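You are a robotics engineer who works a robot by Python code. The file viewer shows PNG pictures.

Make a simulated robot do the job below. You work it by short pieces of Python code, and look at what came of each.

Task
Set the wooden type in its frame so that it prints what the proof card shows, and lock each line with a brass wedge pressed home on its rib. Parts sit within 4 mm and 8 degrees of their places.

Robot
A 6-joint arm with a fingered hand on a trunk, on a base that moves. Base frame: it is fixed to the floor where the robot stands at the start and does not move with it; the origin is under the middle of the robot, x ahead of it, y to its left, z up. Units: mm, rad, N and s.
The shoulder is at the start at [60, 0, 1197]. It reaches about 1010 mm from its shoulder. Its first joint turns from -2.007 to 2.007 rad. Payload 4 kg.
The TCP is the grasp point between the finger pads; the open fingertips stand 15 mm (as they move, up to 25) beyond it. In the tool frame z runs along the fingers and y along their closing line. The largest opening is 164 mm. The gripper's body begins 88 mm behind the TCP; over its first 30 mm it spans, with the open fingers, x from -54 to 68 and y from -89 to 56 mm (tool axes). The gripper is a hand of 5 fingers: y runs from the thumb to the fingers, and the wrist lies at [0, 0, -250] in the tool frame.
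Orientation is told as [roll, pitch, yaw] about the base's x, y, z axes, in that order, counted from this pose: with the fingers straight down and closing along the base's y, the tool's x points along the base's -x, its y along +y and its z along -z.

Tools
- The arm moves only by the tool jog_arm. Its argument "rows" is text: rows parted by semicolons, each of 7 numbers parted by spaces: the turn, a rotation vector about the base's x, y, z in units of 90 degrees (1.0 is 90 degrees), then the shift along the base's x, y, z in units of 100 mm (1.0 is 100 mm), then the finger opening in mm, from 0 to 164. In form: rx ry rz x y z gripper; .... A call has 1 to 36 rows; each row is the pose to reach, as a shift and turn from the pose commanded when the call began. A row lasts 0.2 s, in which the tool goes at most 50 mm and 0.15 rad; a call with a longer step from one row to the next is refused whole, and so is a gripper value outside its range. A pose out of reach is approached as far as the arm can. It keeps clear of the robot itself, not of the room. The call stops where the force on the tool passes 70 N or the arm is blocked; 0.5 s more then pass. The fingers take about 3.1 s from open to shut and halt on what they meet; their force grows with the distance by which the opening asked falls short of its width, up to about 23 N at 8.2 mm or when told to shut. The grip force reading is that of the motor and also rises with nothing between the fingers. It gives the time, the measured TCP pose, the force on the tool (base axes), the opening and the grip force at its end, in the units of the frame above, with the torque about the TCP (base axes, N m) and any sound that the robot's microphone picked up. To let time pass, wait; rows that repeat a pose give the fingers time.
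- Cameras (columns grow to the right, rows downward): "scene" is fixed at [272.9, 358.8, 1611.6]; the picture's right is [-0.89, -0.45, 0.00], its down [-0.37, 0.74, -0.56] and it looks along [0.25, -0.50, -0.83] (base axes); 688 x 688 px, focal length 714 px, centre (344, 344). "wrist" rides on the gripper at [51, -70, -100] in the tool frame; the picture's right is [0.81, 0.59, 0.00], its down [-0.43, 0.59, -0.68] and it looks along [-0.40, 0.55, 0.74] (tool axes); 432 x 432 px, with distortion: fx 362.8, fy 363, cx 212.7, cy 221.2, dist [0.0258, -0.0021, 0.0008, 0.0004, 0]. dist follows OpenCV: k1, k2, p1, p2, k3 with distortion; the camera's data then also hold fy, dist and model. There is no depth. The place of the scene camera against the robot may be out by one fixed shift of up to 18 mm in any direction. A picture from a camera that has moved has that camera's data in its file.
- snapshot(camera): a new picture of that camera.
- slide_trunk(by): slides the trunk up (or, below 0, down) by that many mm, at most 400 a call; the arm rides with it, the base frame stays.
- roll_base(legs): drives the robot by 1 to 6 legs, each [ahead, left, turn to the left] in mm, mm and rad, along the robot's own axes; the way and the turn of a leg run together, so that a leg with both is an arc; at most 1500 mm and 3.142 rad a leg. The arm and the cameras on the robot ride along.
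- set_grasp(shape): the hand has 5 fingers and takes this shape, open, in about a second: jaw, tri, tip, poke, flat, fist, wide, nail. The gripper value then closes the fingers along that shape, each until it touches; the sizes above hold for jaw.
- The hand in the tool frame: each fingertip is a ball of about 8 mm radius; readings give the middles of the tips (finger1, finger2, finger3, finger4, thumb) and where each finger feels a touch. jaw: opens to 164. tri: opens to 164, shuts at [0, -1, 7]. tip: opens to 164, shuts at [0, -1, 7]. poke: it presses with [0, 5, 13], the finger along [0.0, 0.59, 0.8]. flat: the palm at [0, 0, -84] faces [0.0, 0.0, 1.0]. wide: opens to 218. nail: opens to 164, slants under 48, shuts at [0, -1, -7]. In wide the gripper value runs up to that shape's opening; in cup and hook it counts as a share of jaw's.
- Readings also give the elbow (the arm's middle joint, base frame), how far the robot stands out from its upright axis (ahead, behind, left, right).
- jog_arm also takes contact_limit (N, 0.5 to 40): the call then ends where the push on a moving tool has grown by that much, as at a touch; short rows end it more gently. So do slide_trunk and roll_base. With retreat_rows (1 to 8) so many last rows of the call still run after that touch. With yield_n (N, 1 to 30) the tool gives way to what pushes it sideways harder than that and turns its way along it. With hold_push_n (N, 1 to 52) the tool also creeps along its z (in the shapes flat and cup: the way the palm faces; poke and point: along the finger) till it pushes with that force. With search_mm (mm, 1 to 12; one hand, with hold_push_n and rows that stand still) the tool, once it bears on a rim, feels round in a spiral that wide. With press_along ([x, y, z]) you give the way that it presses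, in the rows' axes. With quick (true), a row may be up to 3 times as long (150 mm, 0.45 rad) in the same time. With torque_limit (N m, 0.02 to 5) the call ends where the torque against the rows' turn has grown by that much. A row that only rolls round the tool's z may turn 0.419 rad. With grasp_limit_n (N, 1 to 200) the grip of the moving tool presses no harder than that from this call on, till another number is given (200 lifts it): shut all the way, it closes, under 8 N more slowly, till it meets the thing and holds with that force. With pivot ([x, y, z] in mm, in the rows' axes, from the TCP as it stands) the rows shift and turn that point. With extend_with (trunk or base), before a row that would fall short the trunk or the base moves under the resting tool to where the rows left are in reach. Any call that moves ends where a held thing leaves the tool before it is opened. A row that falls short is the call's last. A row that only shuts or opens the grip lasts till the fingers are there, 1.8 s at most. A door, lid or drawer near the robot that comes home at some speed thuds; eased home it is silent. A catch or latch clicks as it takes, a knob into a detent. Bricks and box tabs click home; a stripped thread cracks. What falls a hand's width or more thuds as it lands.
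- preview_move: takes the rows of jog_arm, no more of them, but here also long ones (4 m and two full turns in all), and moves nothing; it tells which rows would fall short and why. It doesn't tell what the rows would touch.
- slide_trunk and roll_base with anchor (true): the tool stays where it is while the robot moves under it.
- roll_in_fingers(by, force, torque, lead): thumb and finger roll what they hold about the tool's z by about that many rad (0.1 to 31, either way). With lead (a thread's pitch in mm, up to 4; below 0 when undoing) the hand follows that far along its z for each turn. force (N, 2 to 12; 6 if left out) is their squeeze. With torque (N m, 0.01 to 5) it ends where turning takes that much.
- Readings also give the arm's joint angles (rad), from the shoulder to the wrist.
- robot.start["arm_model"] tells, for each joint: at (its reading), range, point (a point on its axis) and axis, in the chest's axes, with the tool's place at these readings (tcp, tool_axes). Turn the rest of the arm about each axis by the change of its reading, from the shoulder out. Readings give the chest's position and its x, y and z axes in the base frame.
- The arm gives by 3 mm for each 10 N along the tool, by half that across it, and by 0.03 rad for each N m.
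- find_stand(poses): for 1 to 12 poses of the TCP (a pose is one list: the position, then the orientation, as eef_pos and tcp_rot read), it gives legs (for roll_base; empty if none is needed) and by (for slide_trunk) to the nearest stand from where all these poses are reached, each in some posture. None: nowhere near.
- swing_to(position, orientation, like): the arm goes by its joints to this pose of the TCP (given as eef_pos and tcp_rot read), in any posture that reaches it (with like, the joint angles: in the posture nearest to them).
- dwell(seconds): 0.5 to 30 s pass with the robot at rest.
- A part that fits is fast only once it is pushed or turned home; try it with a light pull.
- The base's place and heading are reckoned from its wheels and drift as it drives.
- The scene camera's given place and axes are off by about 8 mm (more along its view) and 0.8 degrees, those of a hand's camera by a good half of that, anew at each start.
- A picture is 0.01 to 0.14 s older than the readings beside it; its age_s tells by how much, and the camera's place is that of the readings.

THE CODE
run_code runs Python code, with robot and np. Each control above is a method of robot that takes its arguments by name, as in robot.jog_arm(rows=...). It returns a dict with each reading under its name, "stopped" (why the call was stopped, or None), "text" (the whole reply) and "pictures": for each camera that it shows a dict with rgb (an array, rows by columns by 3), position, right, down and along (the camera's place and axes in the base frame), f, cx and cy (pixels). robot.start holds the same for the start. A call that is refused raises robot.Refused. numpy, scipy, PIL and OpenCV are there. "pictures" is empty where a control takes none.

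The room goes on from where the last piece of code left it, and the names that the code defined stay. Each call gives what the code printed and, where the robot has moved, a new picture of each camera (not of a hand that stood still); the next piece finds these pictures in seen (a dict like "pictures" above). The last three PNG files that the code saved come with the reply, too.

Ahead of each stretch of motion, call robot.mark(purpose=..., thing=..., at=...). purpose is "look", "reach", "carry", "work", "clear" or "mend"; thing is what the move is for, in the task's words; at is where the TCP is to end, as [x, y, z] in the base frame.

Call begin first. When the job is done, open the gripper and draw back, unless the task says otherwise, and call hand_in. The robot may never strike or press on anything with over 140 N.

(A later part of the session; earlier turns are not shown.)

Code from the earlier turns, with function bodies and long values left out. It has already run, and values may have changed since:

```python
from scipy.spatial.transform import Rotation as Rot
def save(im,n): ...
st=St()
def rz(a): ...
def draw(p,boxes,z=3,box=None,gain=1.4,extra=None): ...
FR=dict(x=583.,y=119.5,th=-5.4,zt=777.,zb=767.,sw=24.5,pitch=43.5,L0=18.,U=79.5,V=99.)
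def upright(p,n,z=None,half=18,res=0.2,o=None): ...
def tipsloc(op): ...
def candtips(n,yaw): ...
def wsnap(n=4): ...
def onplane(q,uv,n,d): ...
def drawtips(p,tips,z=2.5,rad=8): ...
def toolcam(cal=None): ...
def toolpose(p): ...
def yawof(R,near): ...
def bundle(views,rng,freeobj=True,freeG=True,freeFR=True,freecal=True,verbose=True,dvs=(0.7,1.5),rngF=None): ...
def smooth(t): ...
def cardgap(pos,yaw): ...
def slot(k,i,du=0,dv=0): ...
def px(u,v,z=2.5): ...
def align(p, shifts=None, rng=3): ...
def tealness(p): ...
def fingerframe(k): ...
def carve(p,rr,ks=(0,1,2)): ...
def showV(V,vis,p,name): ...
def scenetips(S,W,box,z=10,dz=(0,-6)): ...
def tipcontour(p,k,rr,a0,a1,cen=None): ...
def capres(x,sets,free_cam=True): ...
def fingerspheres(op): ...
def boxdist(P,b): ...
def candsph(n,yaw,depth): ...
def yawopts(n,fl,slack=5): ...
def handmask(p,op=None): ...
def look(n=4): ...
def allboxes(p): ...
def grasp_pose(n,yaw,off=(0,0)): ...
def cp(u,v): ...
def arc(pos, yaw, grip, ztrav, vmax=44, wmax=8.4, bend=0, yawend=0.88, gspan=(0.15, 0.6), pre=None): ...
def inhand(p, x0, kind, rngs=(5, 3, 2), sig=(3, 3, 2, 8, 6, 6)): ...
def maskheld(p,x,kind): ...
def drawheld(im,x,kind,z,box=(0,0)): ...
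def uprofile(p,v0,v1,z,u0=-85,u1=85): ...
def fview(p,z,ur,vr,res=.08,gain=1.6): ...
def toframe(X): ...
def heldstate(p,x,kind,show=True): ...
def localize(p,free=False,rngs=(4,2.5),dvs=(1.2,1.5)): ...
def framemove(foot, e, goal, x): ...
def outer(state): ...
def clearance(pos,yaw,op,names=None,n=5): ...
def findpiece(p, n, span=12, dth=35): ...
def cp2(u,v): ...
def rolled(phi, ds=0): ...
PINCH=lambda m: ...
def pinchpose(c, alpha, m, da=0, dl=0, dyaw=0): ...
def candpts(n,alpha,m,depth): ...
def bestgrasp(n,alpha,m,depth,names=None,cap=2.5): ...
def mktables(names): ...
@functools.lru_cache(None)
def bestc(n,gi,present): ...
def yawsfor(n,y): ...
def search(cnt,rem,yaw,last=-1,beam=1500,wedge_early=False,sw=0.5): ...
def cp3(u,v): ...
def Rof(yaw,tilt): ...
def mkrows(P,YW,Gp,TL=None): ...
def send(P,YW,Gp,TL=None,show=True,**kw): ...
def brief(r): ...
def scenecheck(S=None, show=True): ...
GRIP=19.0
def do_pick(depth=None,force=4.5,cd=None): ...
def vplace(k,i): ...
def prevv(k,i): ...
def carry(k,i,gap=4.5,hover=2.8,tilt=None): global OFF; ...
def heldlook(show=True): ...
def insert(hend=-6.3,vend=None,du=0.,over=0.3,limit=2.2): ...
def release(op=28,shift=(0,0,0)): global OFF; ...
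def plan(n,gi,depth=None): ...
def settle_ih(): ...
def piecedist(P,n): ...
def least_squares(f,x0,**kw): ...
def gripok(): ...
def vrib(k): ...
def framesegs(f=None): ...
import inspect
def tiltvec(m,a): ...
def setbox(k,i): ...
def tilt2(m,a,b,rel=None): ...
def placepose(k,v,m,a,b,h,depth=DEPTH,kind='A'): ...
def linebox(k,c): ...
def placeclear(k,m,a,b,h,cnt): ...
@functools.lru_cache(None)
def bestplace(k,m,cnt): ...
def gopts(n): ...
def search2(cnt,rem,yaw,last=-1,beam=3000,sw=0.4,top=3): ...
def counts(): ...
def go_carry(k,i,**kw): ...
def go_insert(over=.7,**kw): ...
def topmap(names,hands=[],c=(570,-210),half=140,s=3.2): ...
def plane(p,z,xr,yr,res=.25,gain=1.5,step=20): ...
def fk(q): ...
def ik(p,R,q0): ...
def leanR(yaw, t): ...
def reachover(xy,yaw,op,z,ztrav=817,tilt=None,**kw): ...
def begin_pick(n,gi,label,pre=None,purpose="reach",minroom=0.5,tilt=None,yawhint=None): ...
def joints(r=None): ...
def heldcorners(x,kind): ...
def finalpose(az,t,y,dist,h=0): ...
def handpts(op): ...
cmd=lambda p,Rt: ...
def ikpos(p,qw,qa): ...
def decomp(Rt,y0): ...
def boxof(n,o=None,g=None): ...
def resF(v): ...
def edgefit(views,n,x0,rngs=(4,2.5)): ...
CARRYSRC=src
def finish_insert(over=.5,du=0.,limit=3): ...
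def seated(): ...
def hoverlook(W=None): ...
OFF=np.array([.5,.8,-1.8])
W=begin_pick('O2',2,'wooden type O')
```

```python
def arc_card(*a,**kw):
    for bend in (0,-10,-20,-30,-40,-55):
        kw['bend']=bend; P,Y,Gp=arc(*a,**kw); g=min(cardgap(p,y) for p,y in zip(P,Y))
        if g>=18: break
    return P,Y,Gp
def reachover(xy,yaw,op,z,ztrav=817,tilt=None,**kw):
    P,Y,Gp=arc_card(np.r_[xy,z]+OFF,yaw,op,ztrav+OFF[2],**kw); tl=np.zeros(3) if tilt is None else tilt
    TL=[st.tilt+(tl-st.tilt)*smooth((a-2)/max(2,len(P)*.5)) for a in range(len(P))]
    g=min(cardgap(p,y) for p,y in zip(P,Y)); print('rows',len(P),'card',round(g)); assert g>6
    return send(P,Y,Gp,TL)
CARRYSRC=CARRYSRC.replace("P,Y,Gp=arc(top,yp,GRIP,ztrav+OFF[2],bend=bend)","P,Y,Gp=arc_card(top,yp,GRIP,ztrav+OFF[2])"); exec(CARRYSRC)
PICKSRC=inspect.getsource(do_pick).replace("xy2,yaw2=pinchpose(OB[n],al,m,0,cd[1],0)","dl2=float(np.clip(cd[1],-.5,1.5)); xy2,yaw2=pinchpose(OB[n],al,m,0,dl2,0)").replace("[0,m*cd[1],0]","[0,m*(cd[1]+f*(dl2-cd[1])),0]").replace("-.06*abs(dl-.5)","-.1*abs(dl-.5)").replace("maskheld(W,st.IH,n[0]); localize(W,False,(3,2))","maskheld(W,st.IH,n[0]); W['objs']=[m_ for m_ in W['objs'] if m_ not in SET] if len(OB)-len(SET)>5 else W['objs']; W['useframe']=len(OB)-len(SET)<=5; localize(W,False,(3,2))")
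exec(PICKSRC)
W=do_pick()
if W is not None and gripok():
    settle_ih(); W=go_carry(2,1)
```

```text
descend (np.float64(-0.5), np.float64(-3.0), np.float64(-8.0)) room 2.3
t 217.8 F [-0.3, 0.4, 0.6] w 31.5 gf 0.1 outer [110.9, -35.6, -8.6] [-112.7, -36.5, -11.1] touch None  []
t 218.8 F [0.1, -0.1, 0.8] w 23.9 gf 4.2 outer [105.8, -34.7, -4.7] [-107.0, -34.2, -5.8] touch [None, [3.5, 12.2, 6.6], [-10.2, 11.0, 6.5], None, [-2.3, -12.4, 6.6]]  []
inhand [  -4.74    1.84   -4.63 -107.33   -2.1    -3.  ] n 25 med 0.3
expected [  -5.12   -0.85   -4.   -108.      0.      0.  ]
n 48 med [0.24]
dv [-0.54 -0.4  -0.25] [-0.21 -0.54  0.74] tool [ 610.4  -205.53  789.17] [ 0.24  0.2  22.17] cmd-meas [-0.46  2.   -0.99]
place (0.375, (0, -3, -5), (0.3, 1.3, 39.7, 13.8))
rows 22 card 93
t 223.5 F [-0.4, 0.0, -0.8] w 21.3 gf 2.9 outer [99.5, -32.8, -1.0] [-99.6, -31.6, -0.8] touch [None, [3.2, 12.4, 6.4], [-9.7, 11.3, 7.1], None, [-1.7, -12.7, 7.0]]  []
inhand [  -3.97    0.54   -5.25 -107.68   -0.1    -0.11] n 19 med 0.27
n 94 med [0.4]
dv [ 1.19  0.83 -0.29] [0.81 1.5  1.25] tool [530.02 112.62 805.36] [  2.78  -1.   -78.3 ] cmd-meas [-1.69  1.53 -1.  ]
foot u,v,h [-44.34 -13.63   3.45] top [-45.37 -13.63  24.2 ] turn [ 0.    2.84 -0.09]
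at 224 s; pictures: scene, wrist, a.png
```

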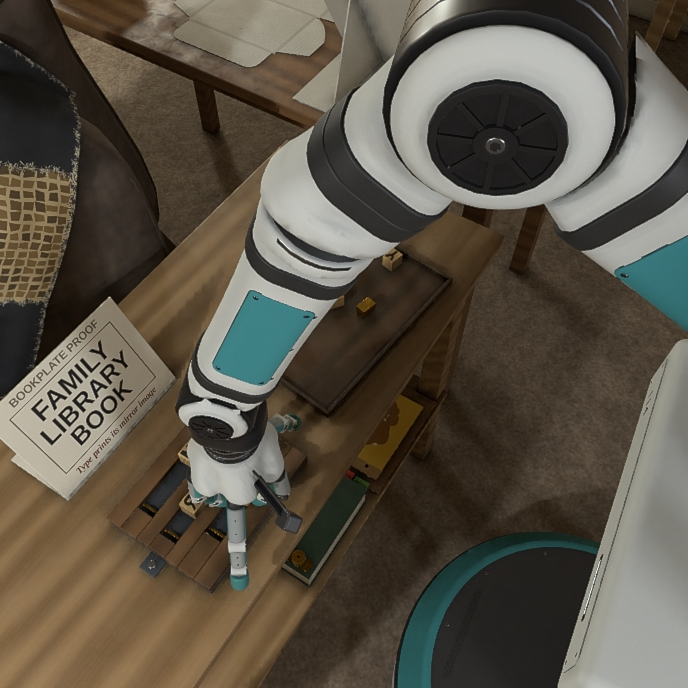

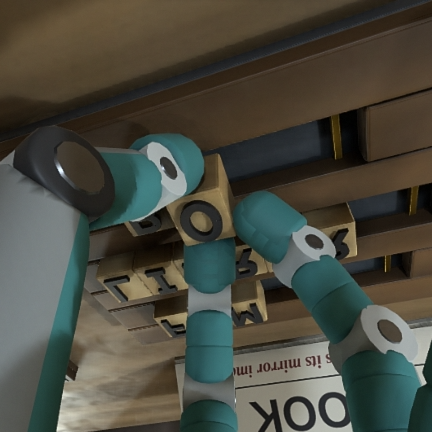

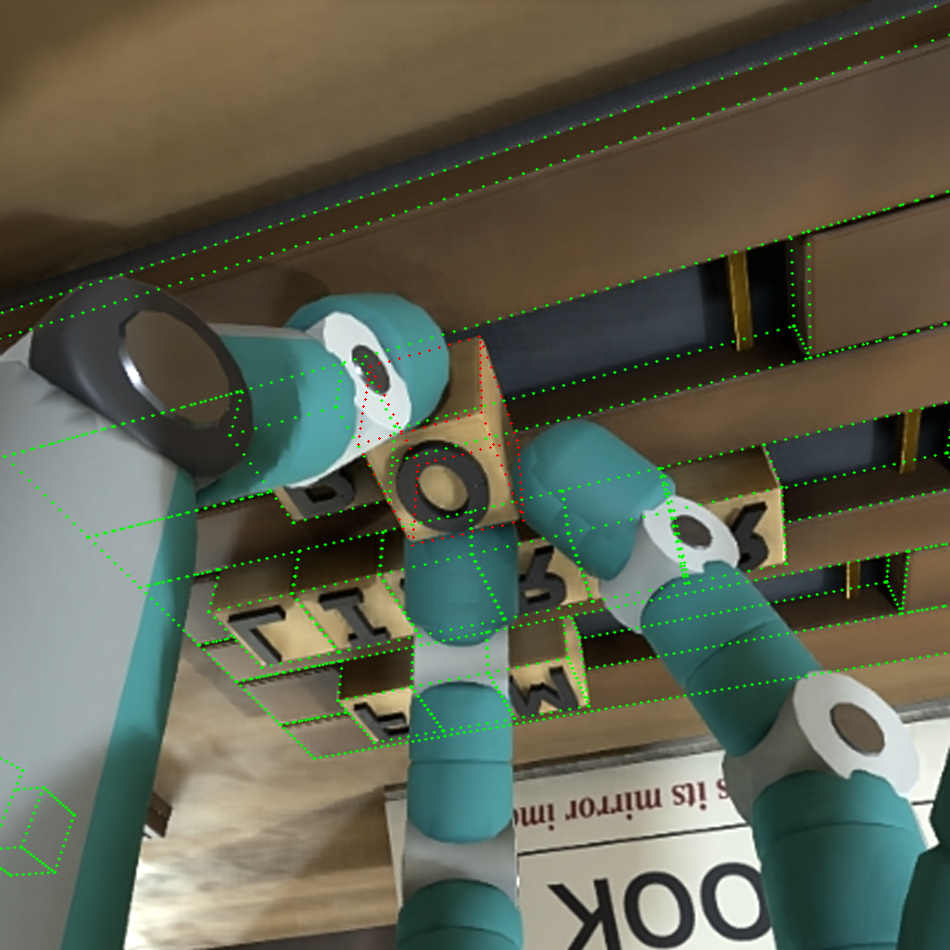

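```python
def heldstate(p,x,kind,show=True):
    T,R=toolpose(p); c,Rb,_=heldcorners(x,kind); cf=toframe(c@R.T+T); Rw=rz(FR['th']).T@R@Rb
    if Rw[0,0]<0: Rw=Rw@rz(180)
    e=np.degrees(Rot.from_matrix(Rw).as_euler('xyz'))
    if show: print('foot u,v,h',cf[4:].mean(0),'top',cf[:4].mean(0),'turn',e)
    return cf[4:].mean(0),e,cf
def go_insert(over=.5,limit=2.8,**kw):
    a,b,h=st.job['abh']; h=min(-2.8,h+np.clip(-4-st.IH[2],-.6,1.5)); st.job['abh']=(a,b,h); return insert(hend=h,over=over,limit=limit,**kw)
W=go_insert()
if seated(): W=release(30,(-1.3,.3,0.3))
```

```text
t 225.3 F [1.2, -0.2, 1.4] w 21.2 gf 4.1 outer [98.1, -31.6, 0.6] [-100.1, -32.4, 0.4] touch [None, [3.1, 11.9, 5.3], [-10.3, 11.5, 6.1], None, [-2.0, -12.0, 6.9]] STOP stopped in row 6: the force on the tool changed by as much as was aske []
rows 7
inhand [  -4.54    1.34   -5.36 -108.35    0.62   -1.5 ] n 22 med 0.3
n 89 med [0.42]
dv [ 0.57 -0.28  1.11] [0.04 1.26 1.22] tool [530.01 110.07 799.69] [  2.79  -1.02 -78.31] cmd-meas [-0.71  0.93 -0.19]
foot u,v,h [-43.66 -16.73  -2.08] top [-44.19 -16.47  18.69] turn [-0.7  -1.47 -0.77]
at 225 s; pictures: scene, wrist, a.png
```

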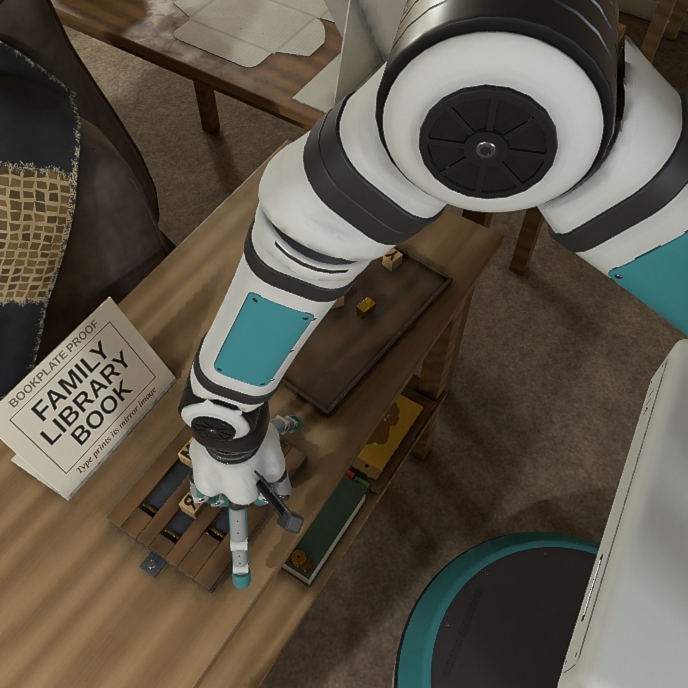

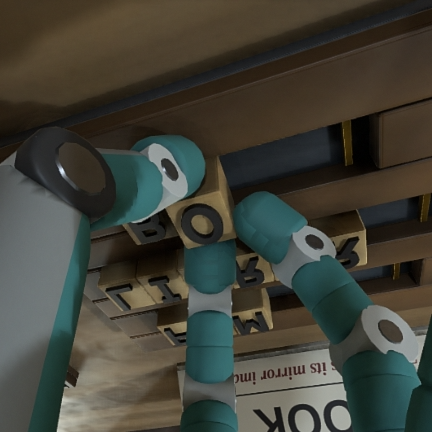

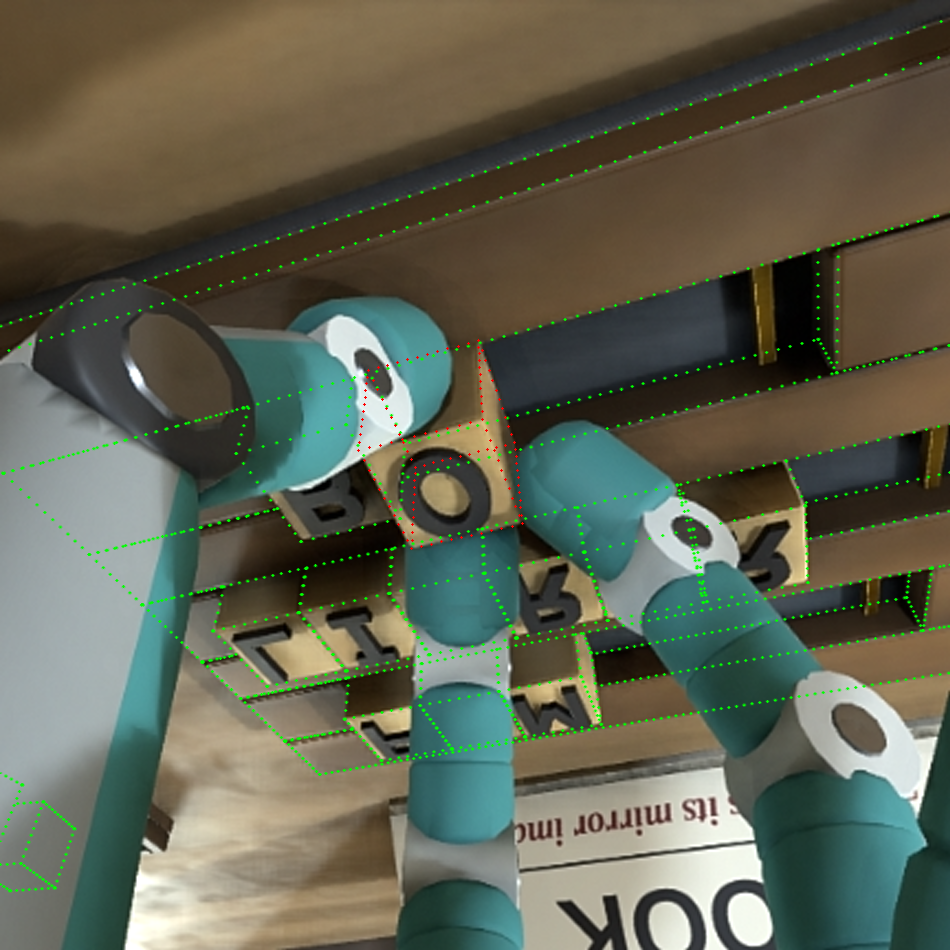

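```python
W=finish_insert(du=.8,over=.3)
if seated(): W=release(30,(-1.3,.3,0.3))
```

```text
t 226.1 F [2.7, 1.4, 2.0] w 21.1 gf 4.4 outer [96.2, -30.7, 0.5] [-97.3, -31.6, 1.0] touch [None, [3.1, 11.4, 4.5], [-9.6, 11.5, 6.4], None, [-2.5, -10.4, 6.8]]  []
inhand [  -5.03    2.4    -5.65 -109.02    1.15   -1.01] n 23 med 0.42
n 75 med [0.41]
dv [-0.25  0.68  0.07] [-0.48  1.83  0.52] tool [530.26 107.4  797.35] [  2.86  -0.92 -78.18] cmd-meas [-0.81  0.5   0.47]
foot u,v,h [-41.81 -19.66  -4.06] top [-42.52 -19.25  16.7 ] turn [-1.09 -2.   -1.32]
at 226 s; pictures: scene, wrist, a.png
```

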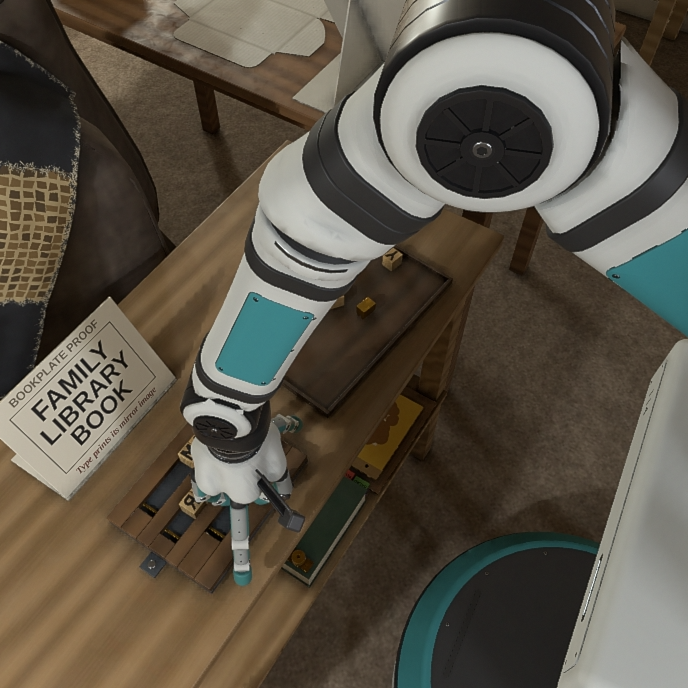

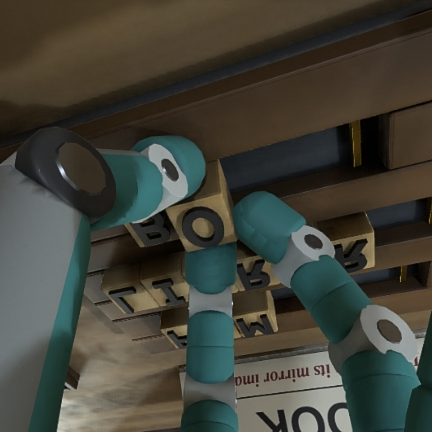

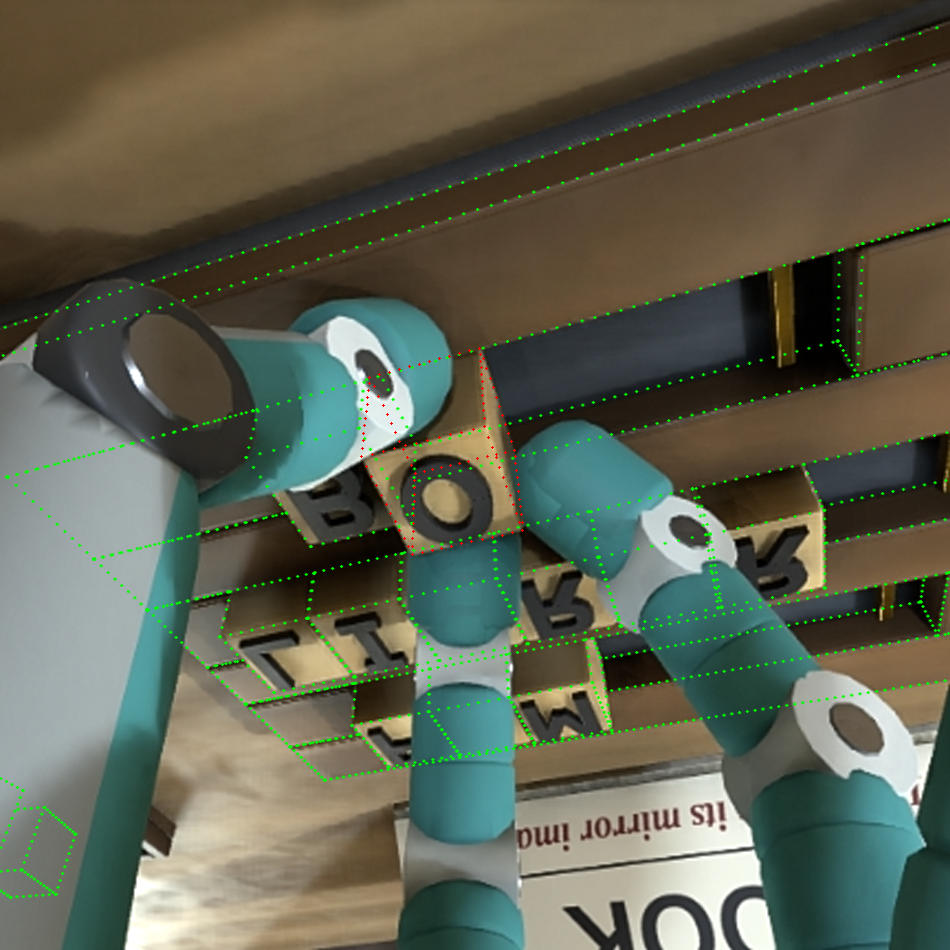

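```python
W=look(6); maskheld(W,st.IH,'O'); W['dv']=st.W['dv'].copy(); localize(W,False,(3,2))
save(draw(W,[],7,(140,130,280,270),gain=2.0),'a.png')
save(drawheld(draw(W,allboxes(W),7,(140,130,280,270),gain=2.0),st.IH,'O',7,(140,130)),'b.png')
print(st.last['text'])
```

```text
n 75 med [0.41]
dv [-0.25  0.68  0.07] [-0.46  1.85  0.53] tool [530.26 107.4  797.35] [  2.86  -0.92 -78.18] cmd-meas [-0.82  0.5   0.47]
t: 226.1
eef_pos: [528.8, 108.8, 795.9]
tcp_rot: [0.051, -0.017, -1.365]
force: [2.7, 1.4, 2.0]
wrist_torque: [0.0, -0.04, 0.0]
width: 21.1
gripper_force: 4.4
shape: tip
fingertips: [[96.2, -30.7, 0.5], [9.2, 14.0, 6.1], [-12.2, 17.9, 7.3], [-97.3, -31.6, 1.0], [-0.1, -16.6, 6.2]]
touch: [-, [3.1, 11.4, 4.5], [-9.6, 11.5, 6.4], -, [-2.5, -10.4, 6.8]]
joint angles: [-0.234, 0.817, 0.0, 1.953, -0.059, 0.319, 0.082]
elbow: [336.0, 62.5, 1410.8]
joints allow a turn about the tool's z of: [2.967, -2.967]
trunk travel left (down, up): [-725.0, 265.0]
robot x, y, heading: [1.9, 0.6, -0.0]
stands out: [589.0, 308.0, 308.0, 308.0]
chest position: [2.1, 1.8, 1196.1]
chest axes: [[1.0, 0.0001, -0.0018], [-0.0001, 1.0, -0.0013], [0.0018, 0.0013, 1.0]]
at 226 s; pictures: a.png, b.png
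```

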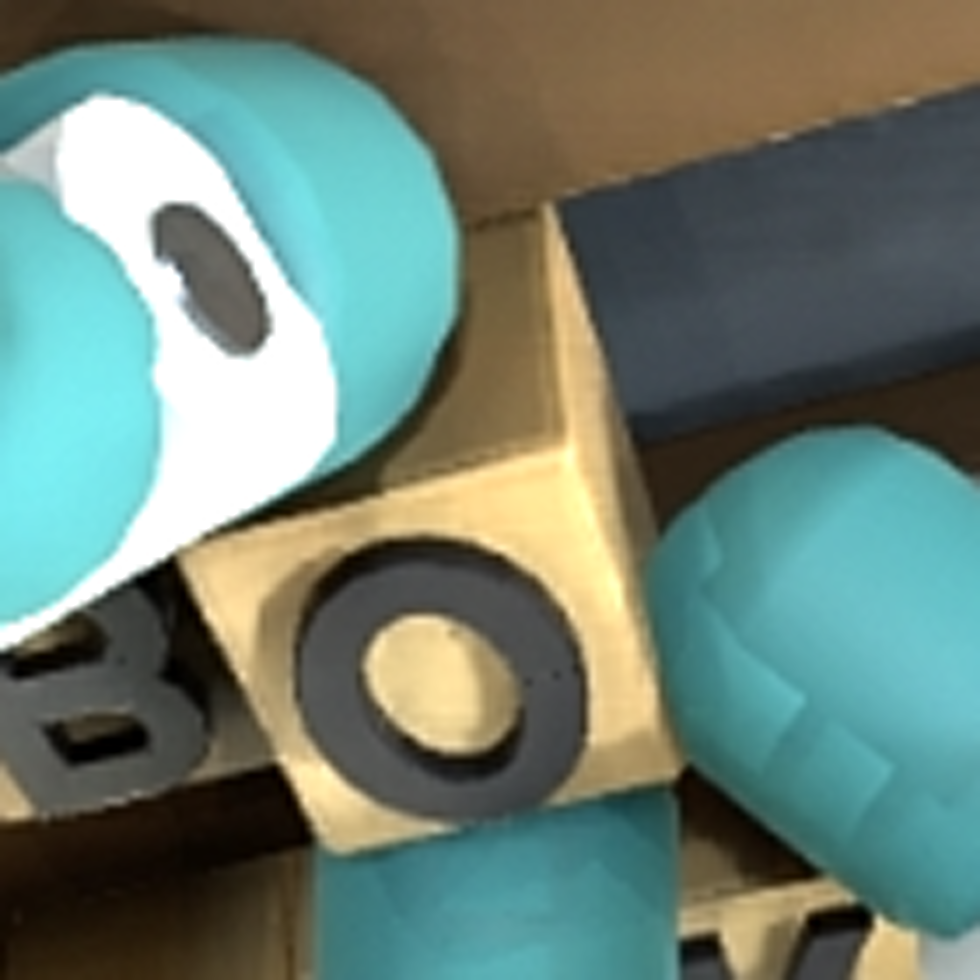

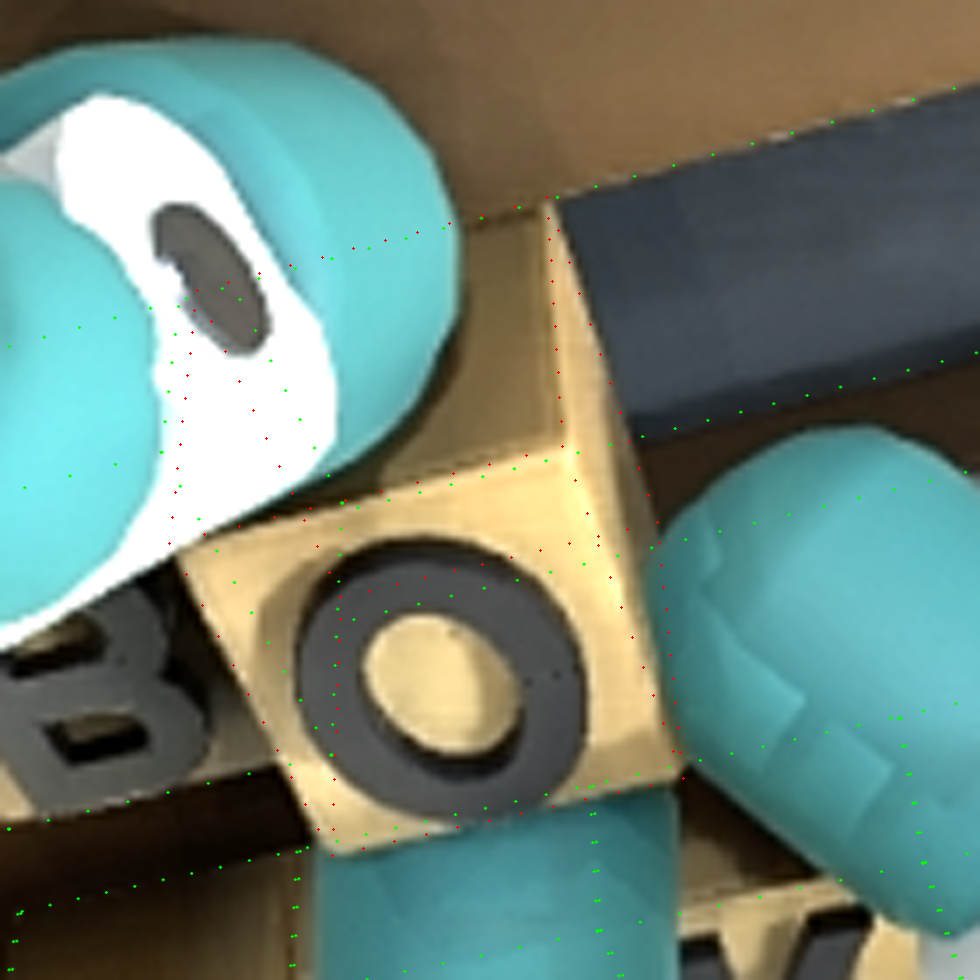

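```python
d=rz(FR['th'])@np.array([1.5,0.2,-.3]); p0=st.pos.copy()
r=send([p0+d*.5,p0+d],[st.yaw]*2,[GRIP]*2); print(r['fingertips'],r['wrist_torque'])
W=heldlook(); save(draw(W,[],7,(140,130,280,270),gain=2.0),'b.png')
```

```text
t 227.0 F [0.7, 1.6, 1.4] w 20.9 gf 3.2 outer [96.2, -30.7, 0.5] [-96.3, -31.5, 0.4] touch [None, [3.3, 11.3, 6.6], [-10.0, 10.5, 5.7], None, [-1.3, -13.1, 7.8]]  []
[[96.2, -30.7, 0.5], [9.8, 13.6, 5.9], [-10.9, 17.7, 7.7], [-96.3, -31.5, 0.4], [-0.1, -17.8, 7.7]] [-0.02, 0.0, -0.01]
inhand [  -4.69    1.26   -5.93 -107.8    -0.46   -0.49] n 21 med 0.22
n 77 med [0.39]
dv [ 1.13  0.07 -0.55] [-0.57  1.54  0.86] tool [530.48 106.69 796.26] [  2.79  -0.94 -78.27] cmd-meas [0.48 1.26 1.26]
foot u,v,h [-42.54 -19.81  -4.92] top [-43.43 -19.95  15.83] turn [ 0.41 -2.45 -0.18]
at 227 s; pictures: scene, wrist, a.png, b.png
```

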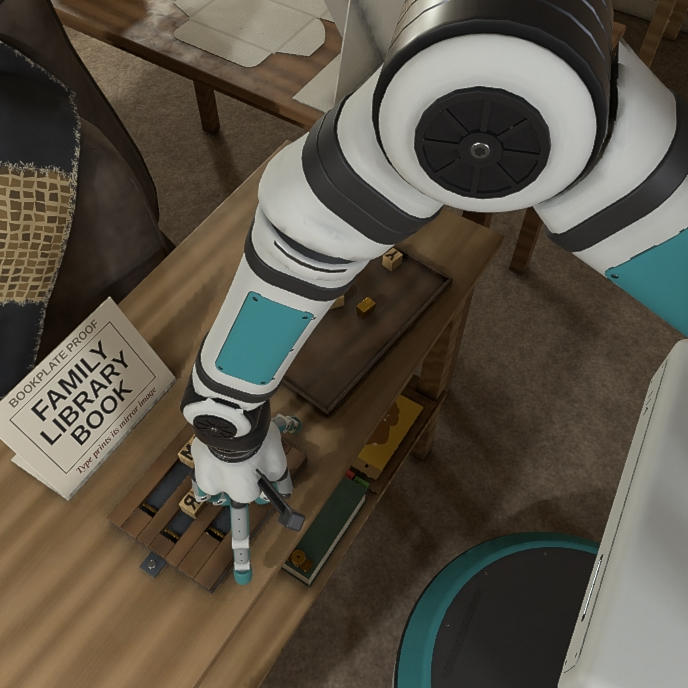

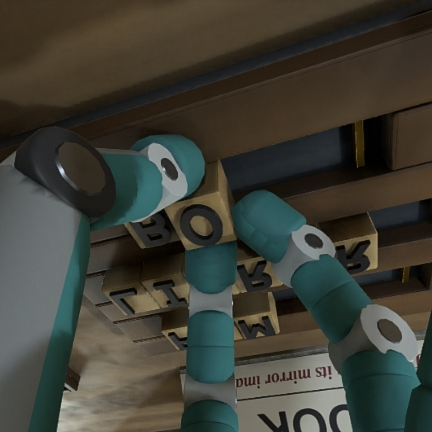

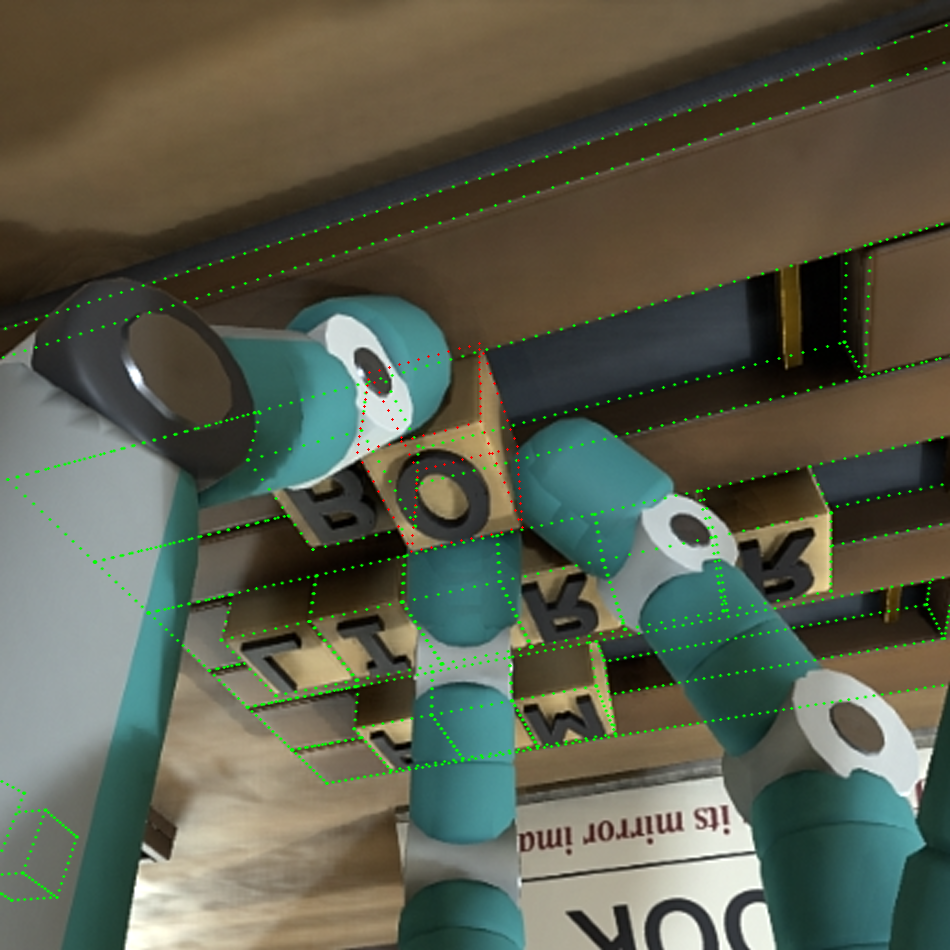

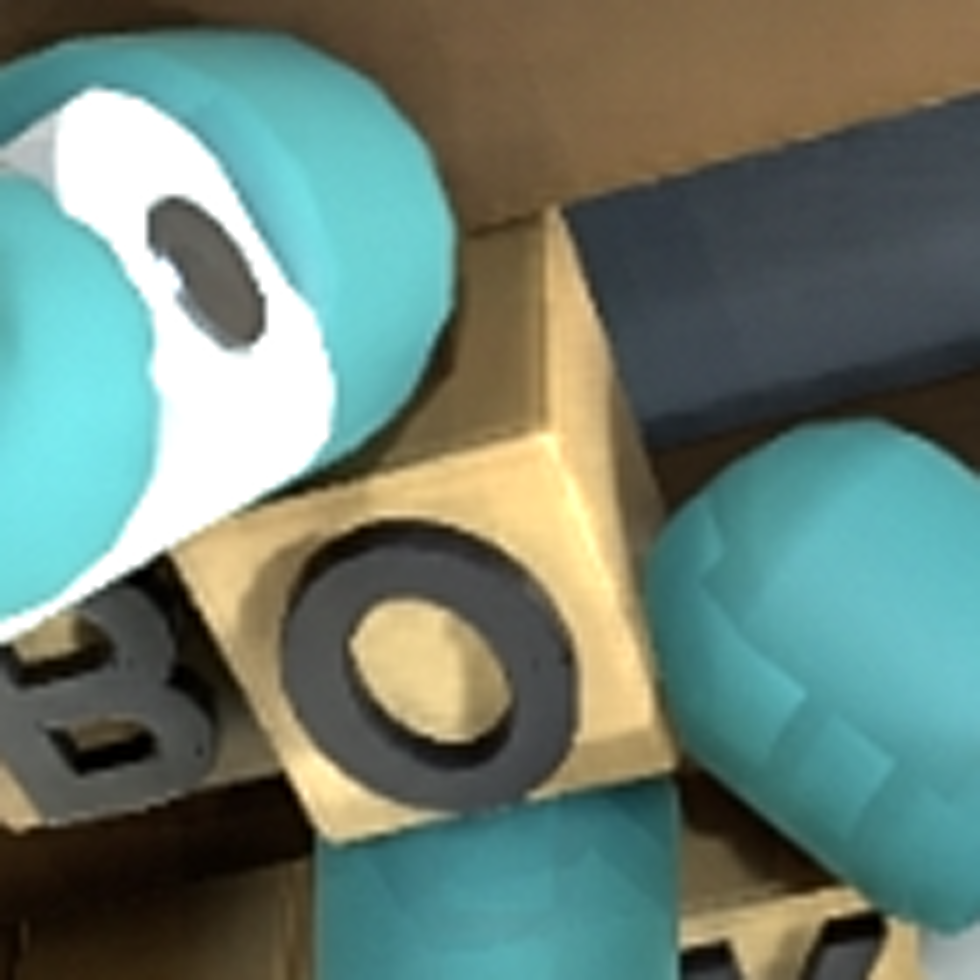

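```python
W=release(30,(-1.3,.3,0.3))
def go_insert(over=.4,limit=2.8,du=None,**kw):
    a,b,h=st.job['abh']; h=min(-3.4,h+np.clip(-4-st.IH[2],-.6,1.2)); st.job['abh']=(a,b,h)
    return insert(hend=h,over=over,limit=limit,du=(.8 if st.job['pt']==0 else -.7) if du is None else du,**kw)
def seated():
    k=st.job['k']; a,b,h=st.job['abh']; du=.8 if st.job['pt']==0 else -.7
    return abs(st.foot[0]-(1-k)*44-du)<1.2 and st.foot[2]<min(h+1.6,-2.5) and abs(st.e[0]+a)<5.5 and abs(st.e[1]-b)<5 and abs(st.e[2])<5
```

```text
t 228.3 F [0.7, 0.4, 0.1] w 29.1 gf 0.0 outer [96.2, -30.7, 0.5] [-96.3, -31.5, 0.4] touch None  []
n 99 med [0.56]
dv [0.6  0.14 0.12] [-1.39 -1.15  1.55] tool [529.6  106.6  796.63] [  2.77  -0.98 -78.14] cmd-meas [0.09 1.78 1.19]
O2 set at u,v [-44.26 -18.56] wanted -44 -19.5 turn 0.2
at 228 s; pictures: scene, wrist, c.png
```

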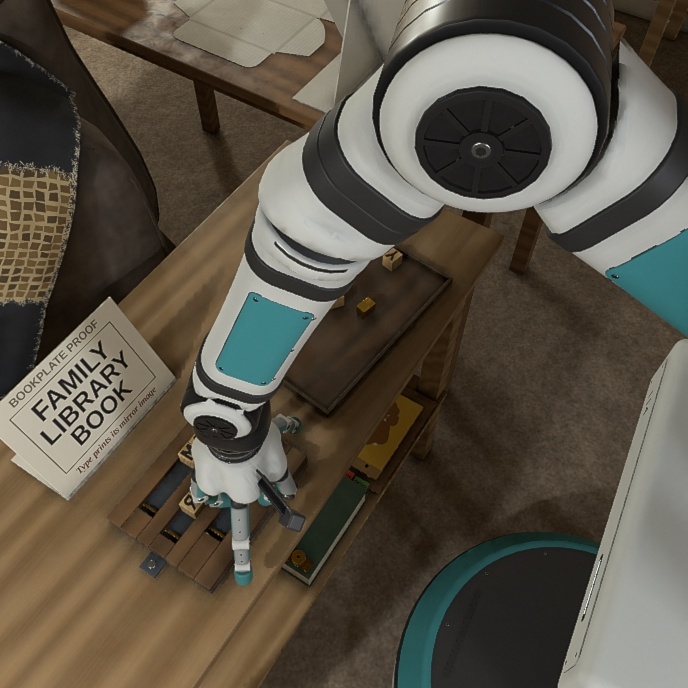

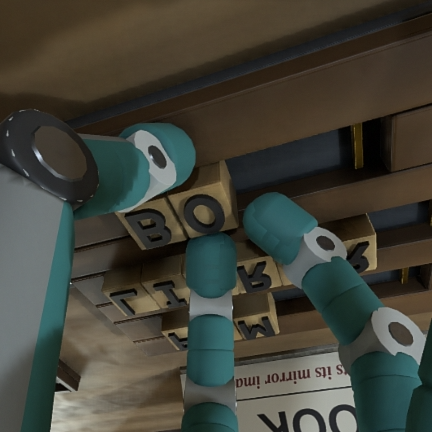

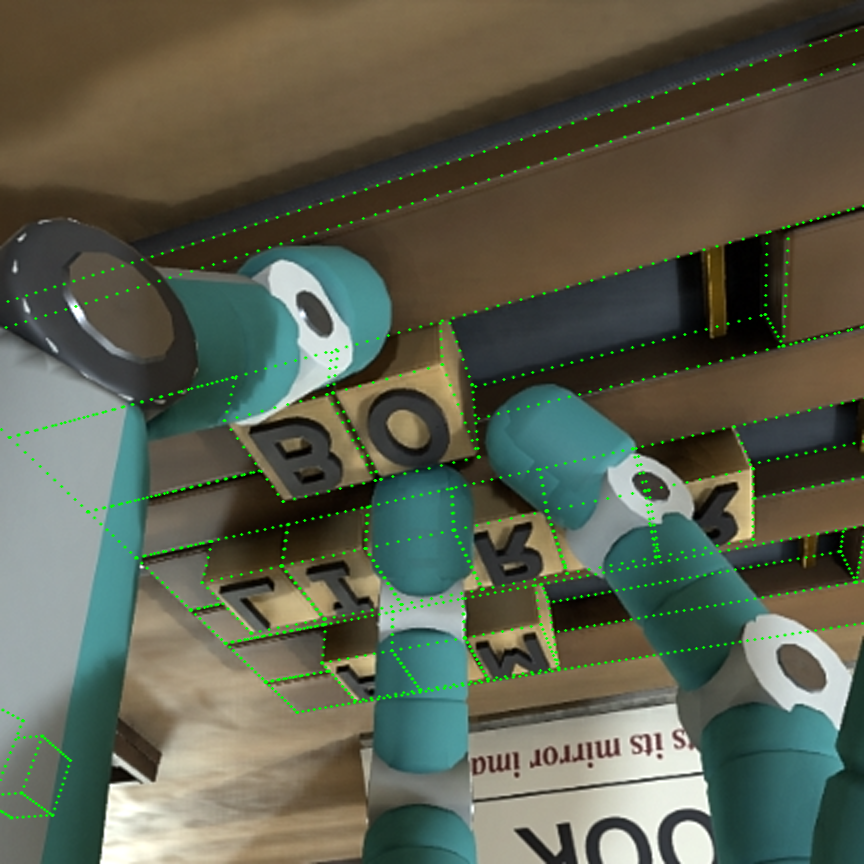

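```python
OFF=np.array([0,1.,-1.2])
W=begin_pick('Y1',0,'wooden type Y'); save(upright(W,'Y1'),'b.png')
```

```text
Y1 plan (array([ 0.,  0.,  0., 31.]), np.float64(3.2), np.float64(23.5), np.float64(8.3)) yaw -24
rows 13 card 108
t 231.4 F [0.1, 0.3, 0.1] w 31.3 gf 0.2 outer [113.5, -37.6, -10.4] [-110.5, -35.4, -8.7] touch None  []
n 47 med [0.21]
dv [-0.09 -0.62  1.62] [0.31 0.1  0.47] tool [ 569.14 -214.25  807.31] [  0.25   0.13 -24.15] cmd-meas [0.26 2.13 2.29]
Y1 shift [-0.01 -0.06 -0.27]
at 231 s; pictures: scene, wrist, a.png, b.png
```

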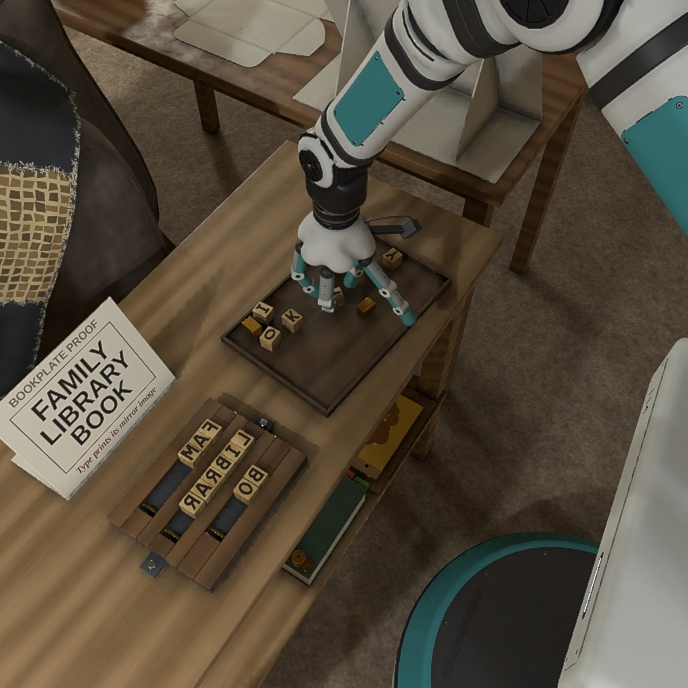

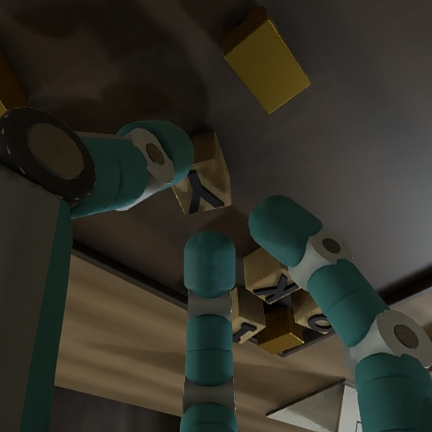

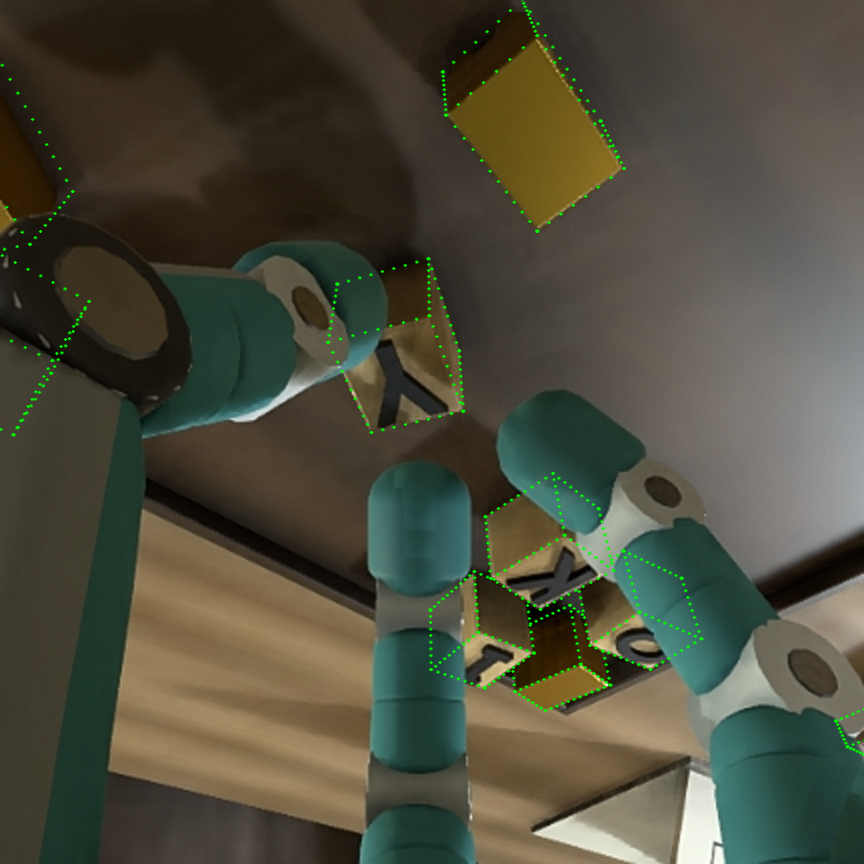

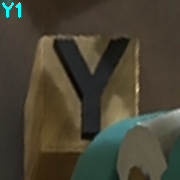

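```python
print(st.pos-np.array(st.last['eef_pos']))
W=do_pick()
if W is not None and gripok():
    settle_ih(); W=go_carry(1,6)
```

```text
[0.4  2.18 2.21]
descend (np.float64(0.0), np.float64(0.0), 0) room 3.4
t 232.8 F [0.7, 0.0, 1.3] w 31.3 gf 0.0 outer [113.5, -37.6, -10.4] [-110.5, -35.4, -8.7] touch None  []
t 233.9 F [0.1, 0.0, 0.2] w 25.1 gf 4.7 outer [105.2, -34.4, -5.4] [-102.3, -33.3, -0.9] touch [None, None, [-9.5, 11.1, 5.7], None, [-1.8, -12.1, 6.0]]  []
inhand [-5.69 -0.61 -3.62 73.06  0.99  1.79] n 25 med 0.21
expected [-5.6 -1.  -4.  72.   0.   0. ]
n 39 med [0.18]
dv [-1.1   0.14 -0.96] [-0.7  -0.5   0.89] tool [ 568.65 -212.71  791.44] [  0.14   0.19 -24.67] cmd-meas [1.01 1.71 1.15]
place (0.645, (5, 0, -4), (50.5, 1.2, 3.7, 18.7))
rows 19 card 96
t 238.2 F [0.4, 0.4, -0.5] w 23.3 gf 4.3 outer [94.8, -30.4, 1.7] [-95.5, -30.6, 2.2] touch [None, None, [-10.1, 9.7, 6.3], None, [-2.1, -12.6, 6.4]]  []
inhand [-6.1  -1.15 -2.97 71.32  0.36  0.67] n 21 med 0.17
n 47 med [0.44]
dv [-0.86  0.6   0.73] [-0.04  0.21 -0.17] tool [583.73 179.59 805.93] [ -1.55  -4.73 -78.71] cmd-meas [0.2  2.26 2.71]
foot u,v,h [ 0.21 54.54  2.23] top [ 0.48 56.2  22.93] turn [-4.62  0.62 -1.64]
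at 238 s; pictures: scene, wrist, a.png
```

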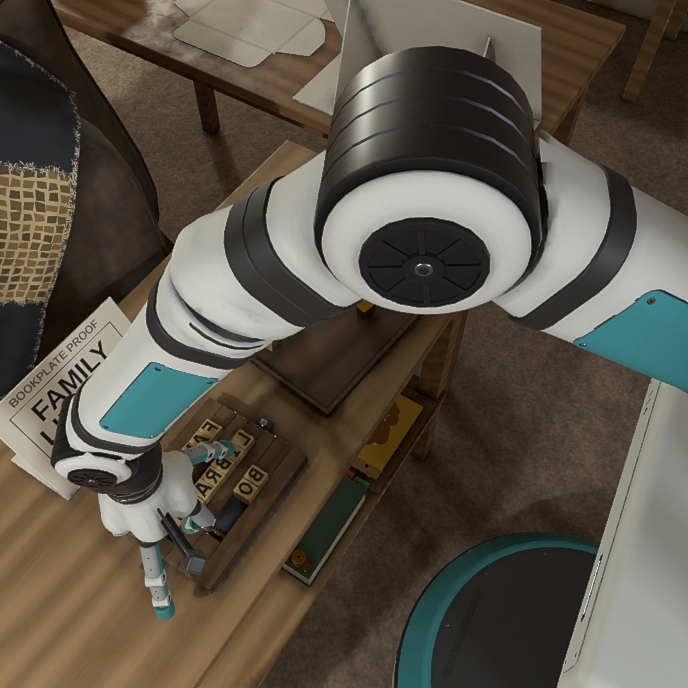

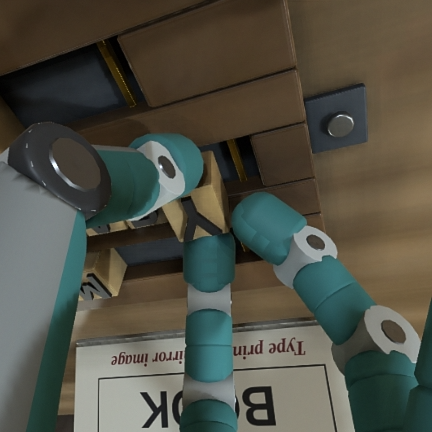

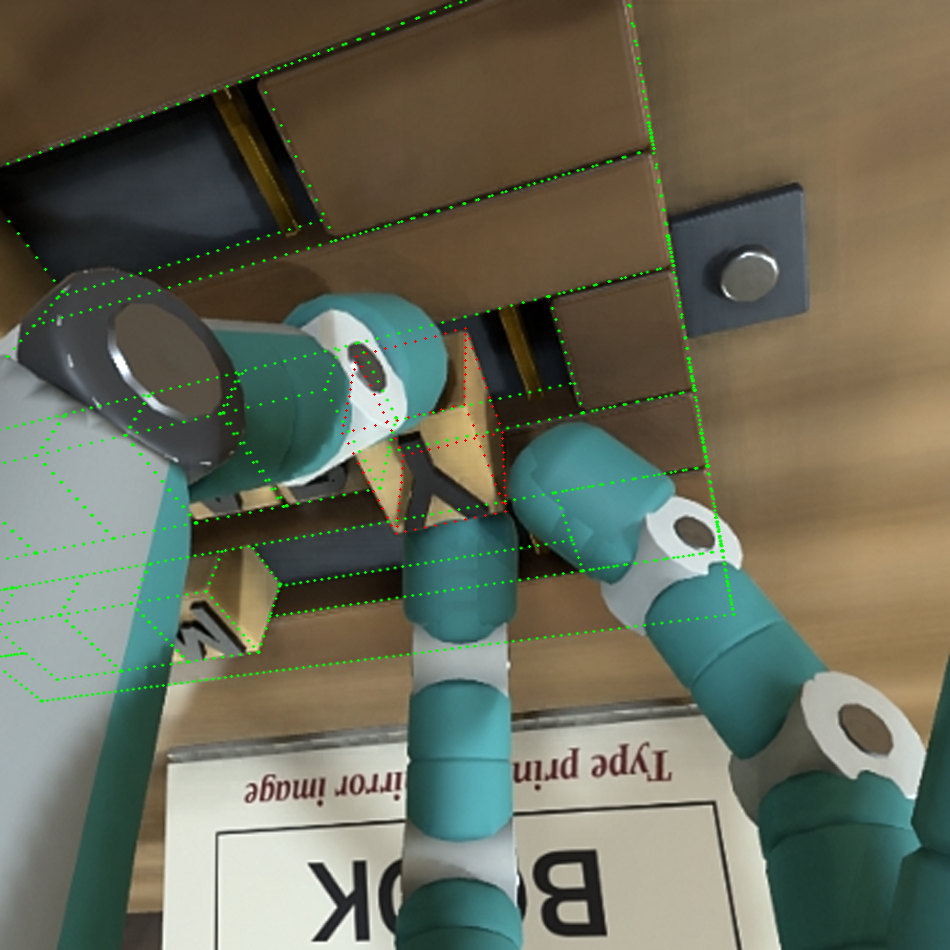

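```python
W=go_insert(over=1.0,du=.5)
if seated(): W=release(31)
```

```text
t 240.3 F [0.8, -0.1, -0.4] w 23.8 gf 4.3 outer [94.8, -30.4, 1.7] [-95.5, -30.6, 2.2] touch [None, None, [-9.2, 9.4, 5.9], None, [-2.4, -13.0, 5.8]]  []
rows 9
inhand [-5.9  -0.82 -3.04 72.8   1.06  0.37] n 20 med 0.19
n 51 med [0.55]
dv [ 0.45 -0.78  1.14] [ 0.19  0.67 -0.52] tool [582.56 175.39 800.12] [ -1.59  -4.67 -77.26] cmd-meas [0.93 1.43 1.69]
foot u,v,h [-0.01 50.82 -3.57] top [ 0.14 52.23 17.15] turn [-3.87  0.51  1.3 ]
t 241.6 F [0.5, 0.4, 0.2] w 31.8 gf 0.0 outer [105.8, -35.1, -5.7] [-106.7, -34.5, -6.1] touch None  []
n 73 med [0.72]
dv [ 0.59 -0.52  1.43] [-0.13  0.96 -1.01] tool [582.54 175.58 800.49] [ -1.61  -4.66 -77.31] cmd-meas [0.95 1.24 1.33]
Y1 set at u,v [-0.45 50.19] wanted 0 50.5 turn 0.0
at 242 s; pictures: scene, wrist, a.png, c.png
```

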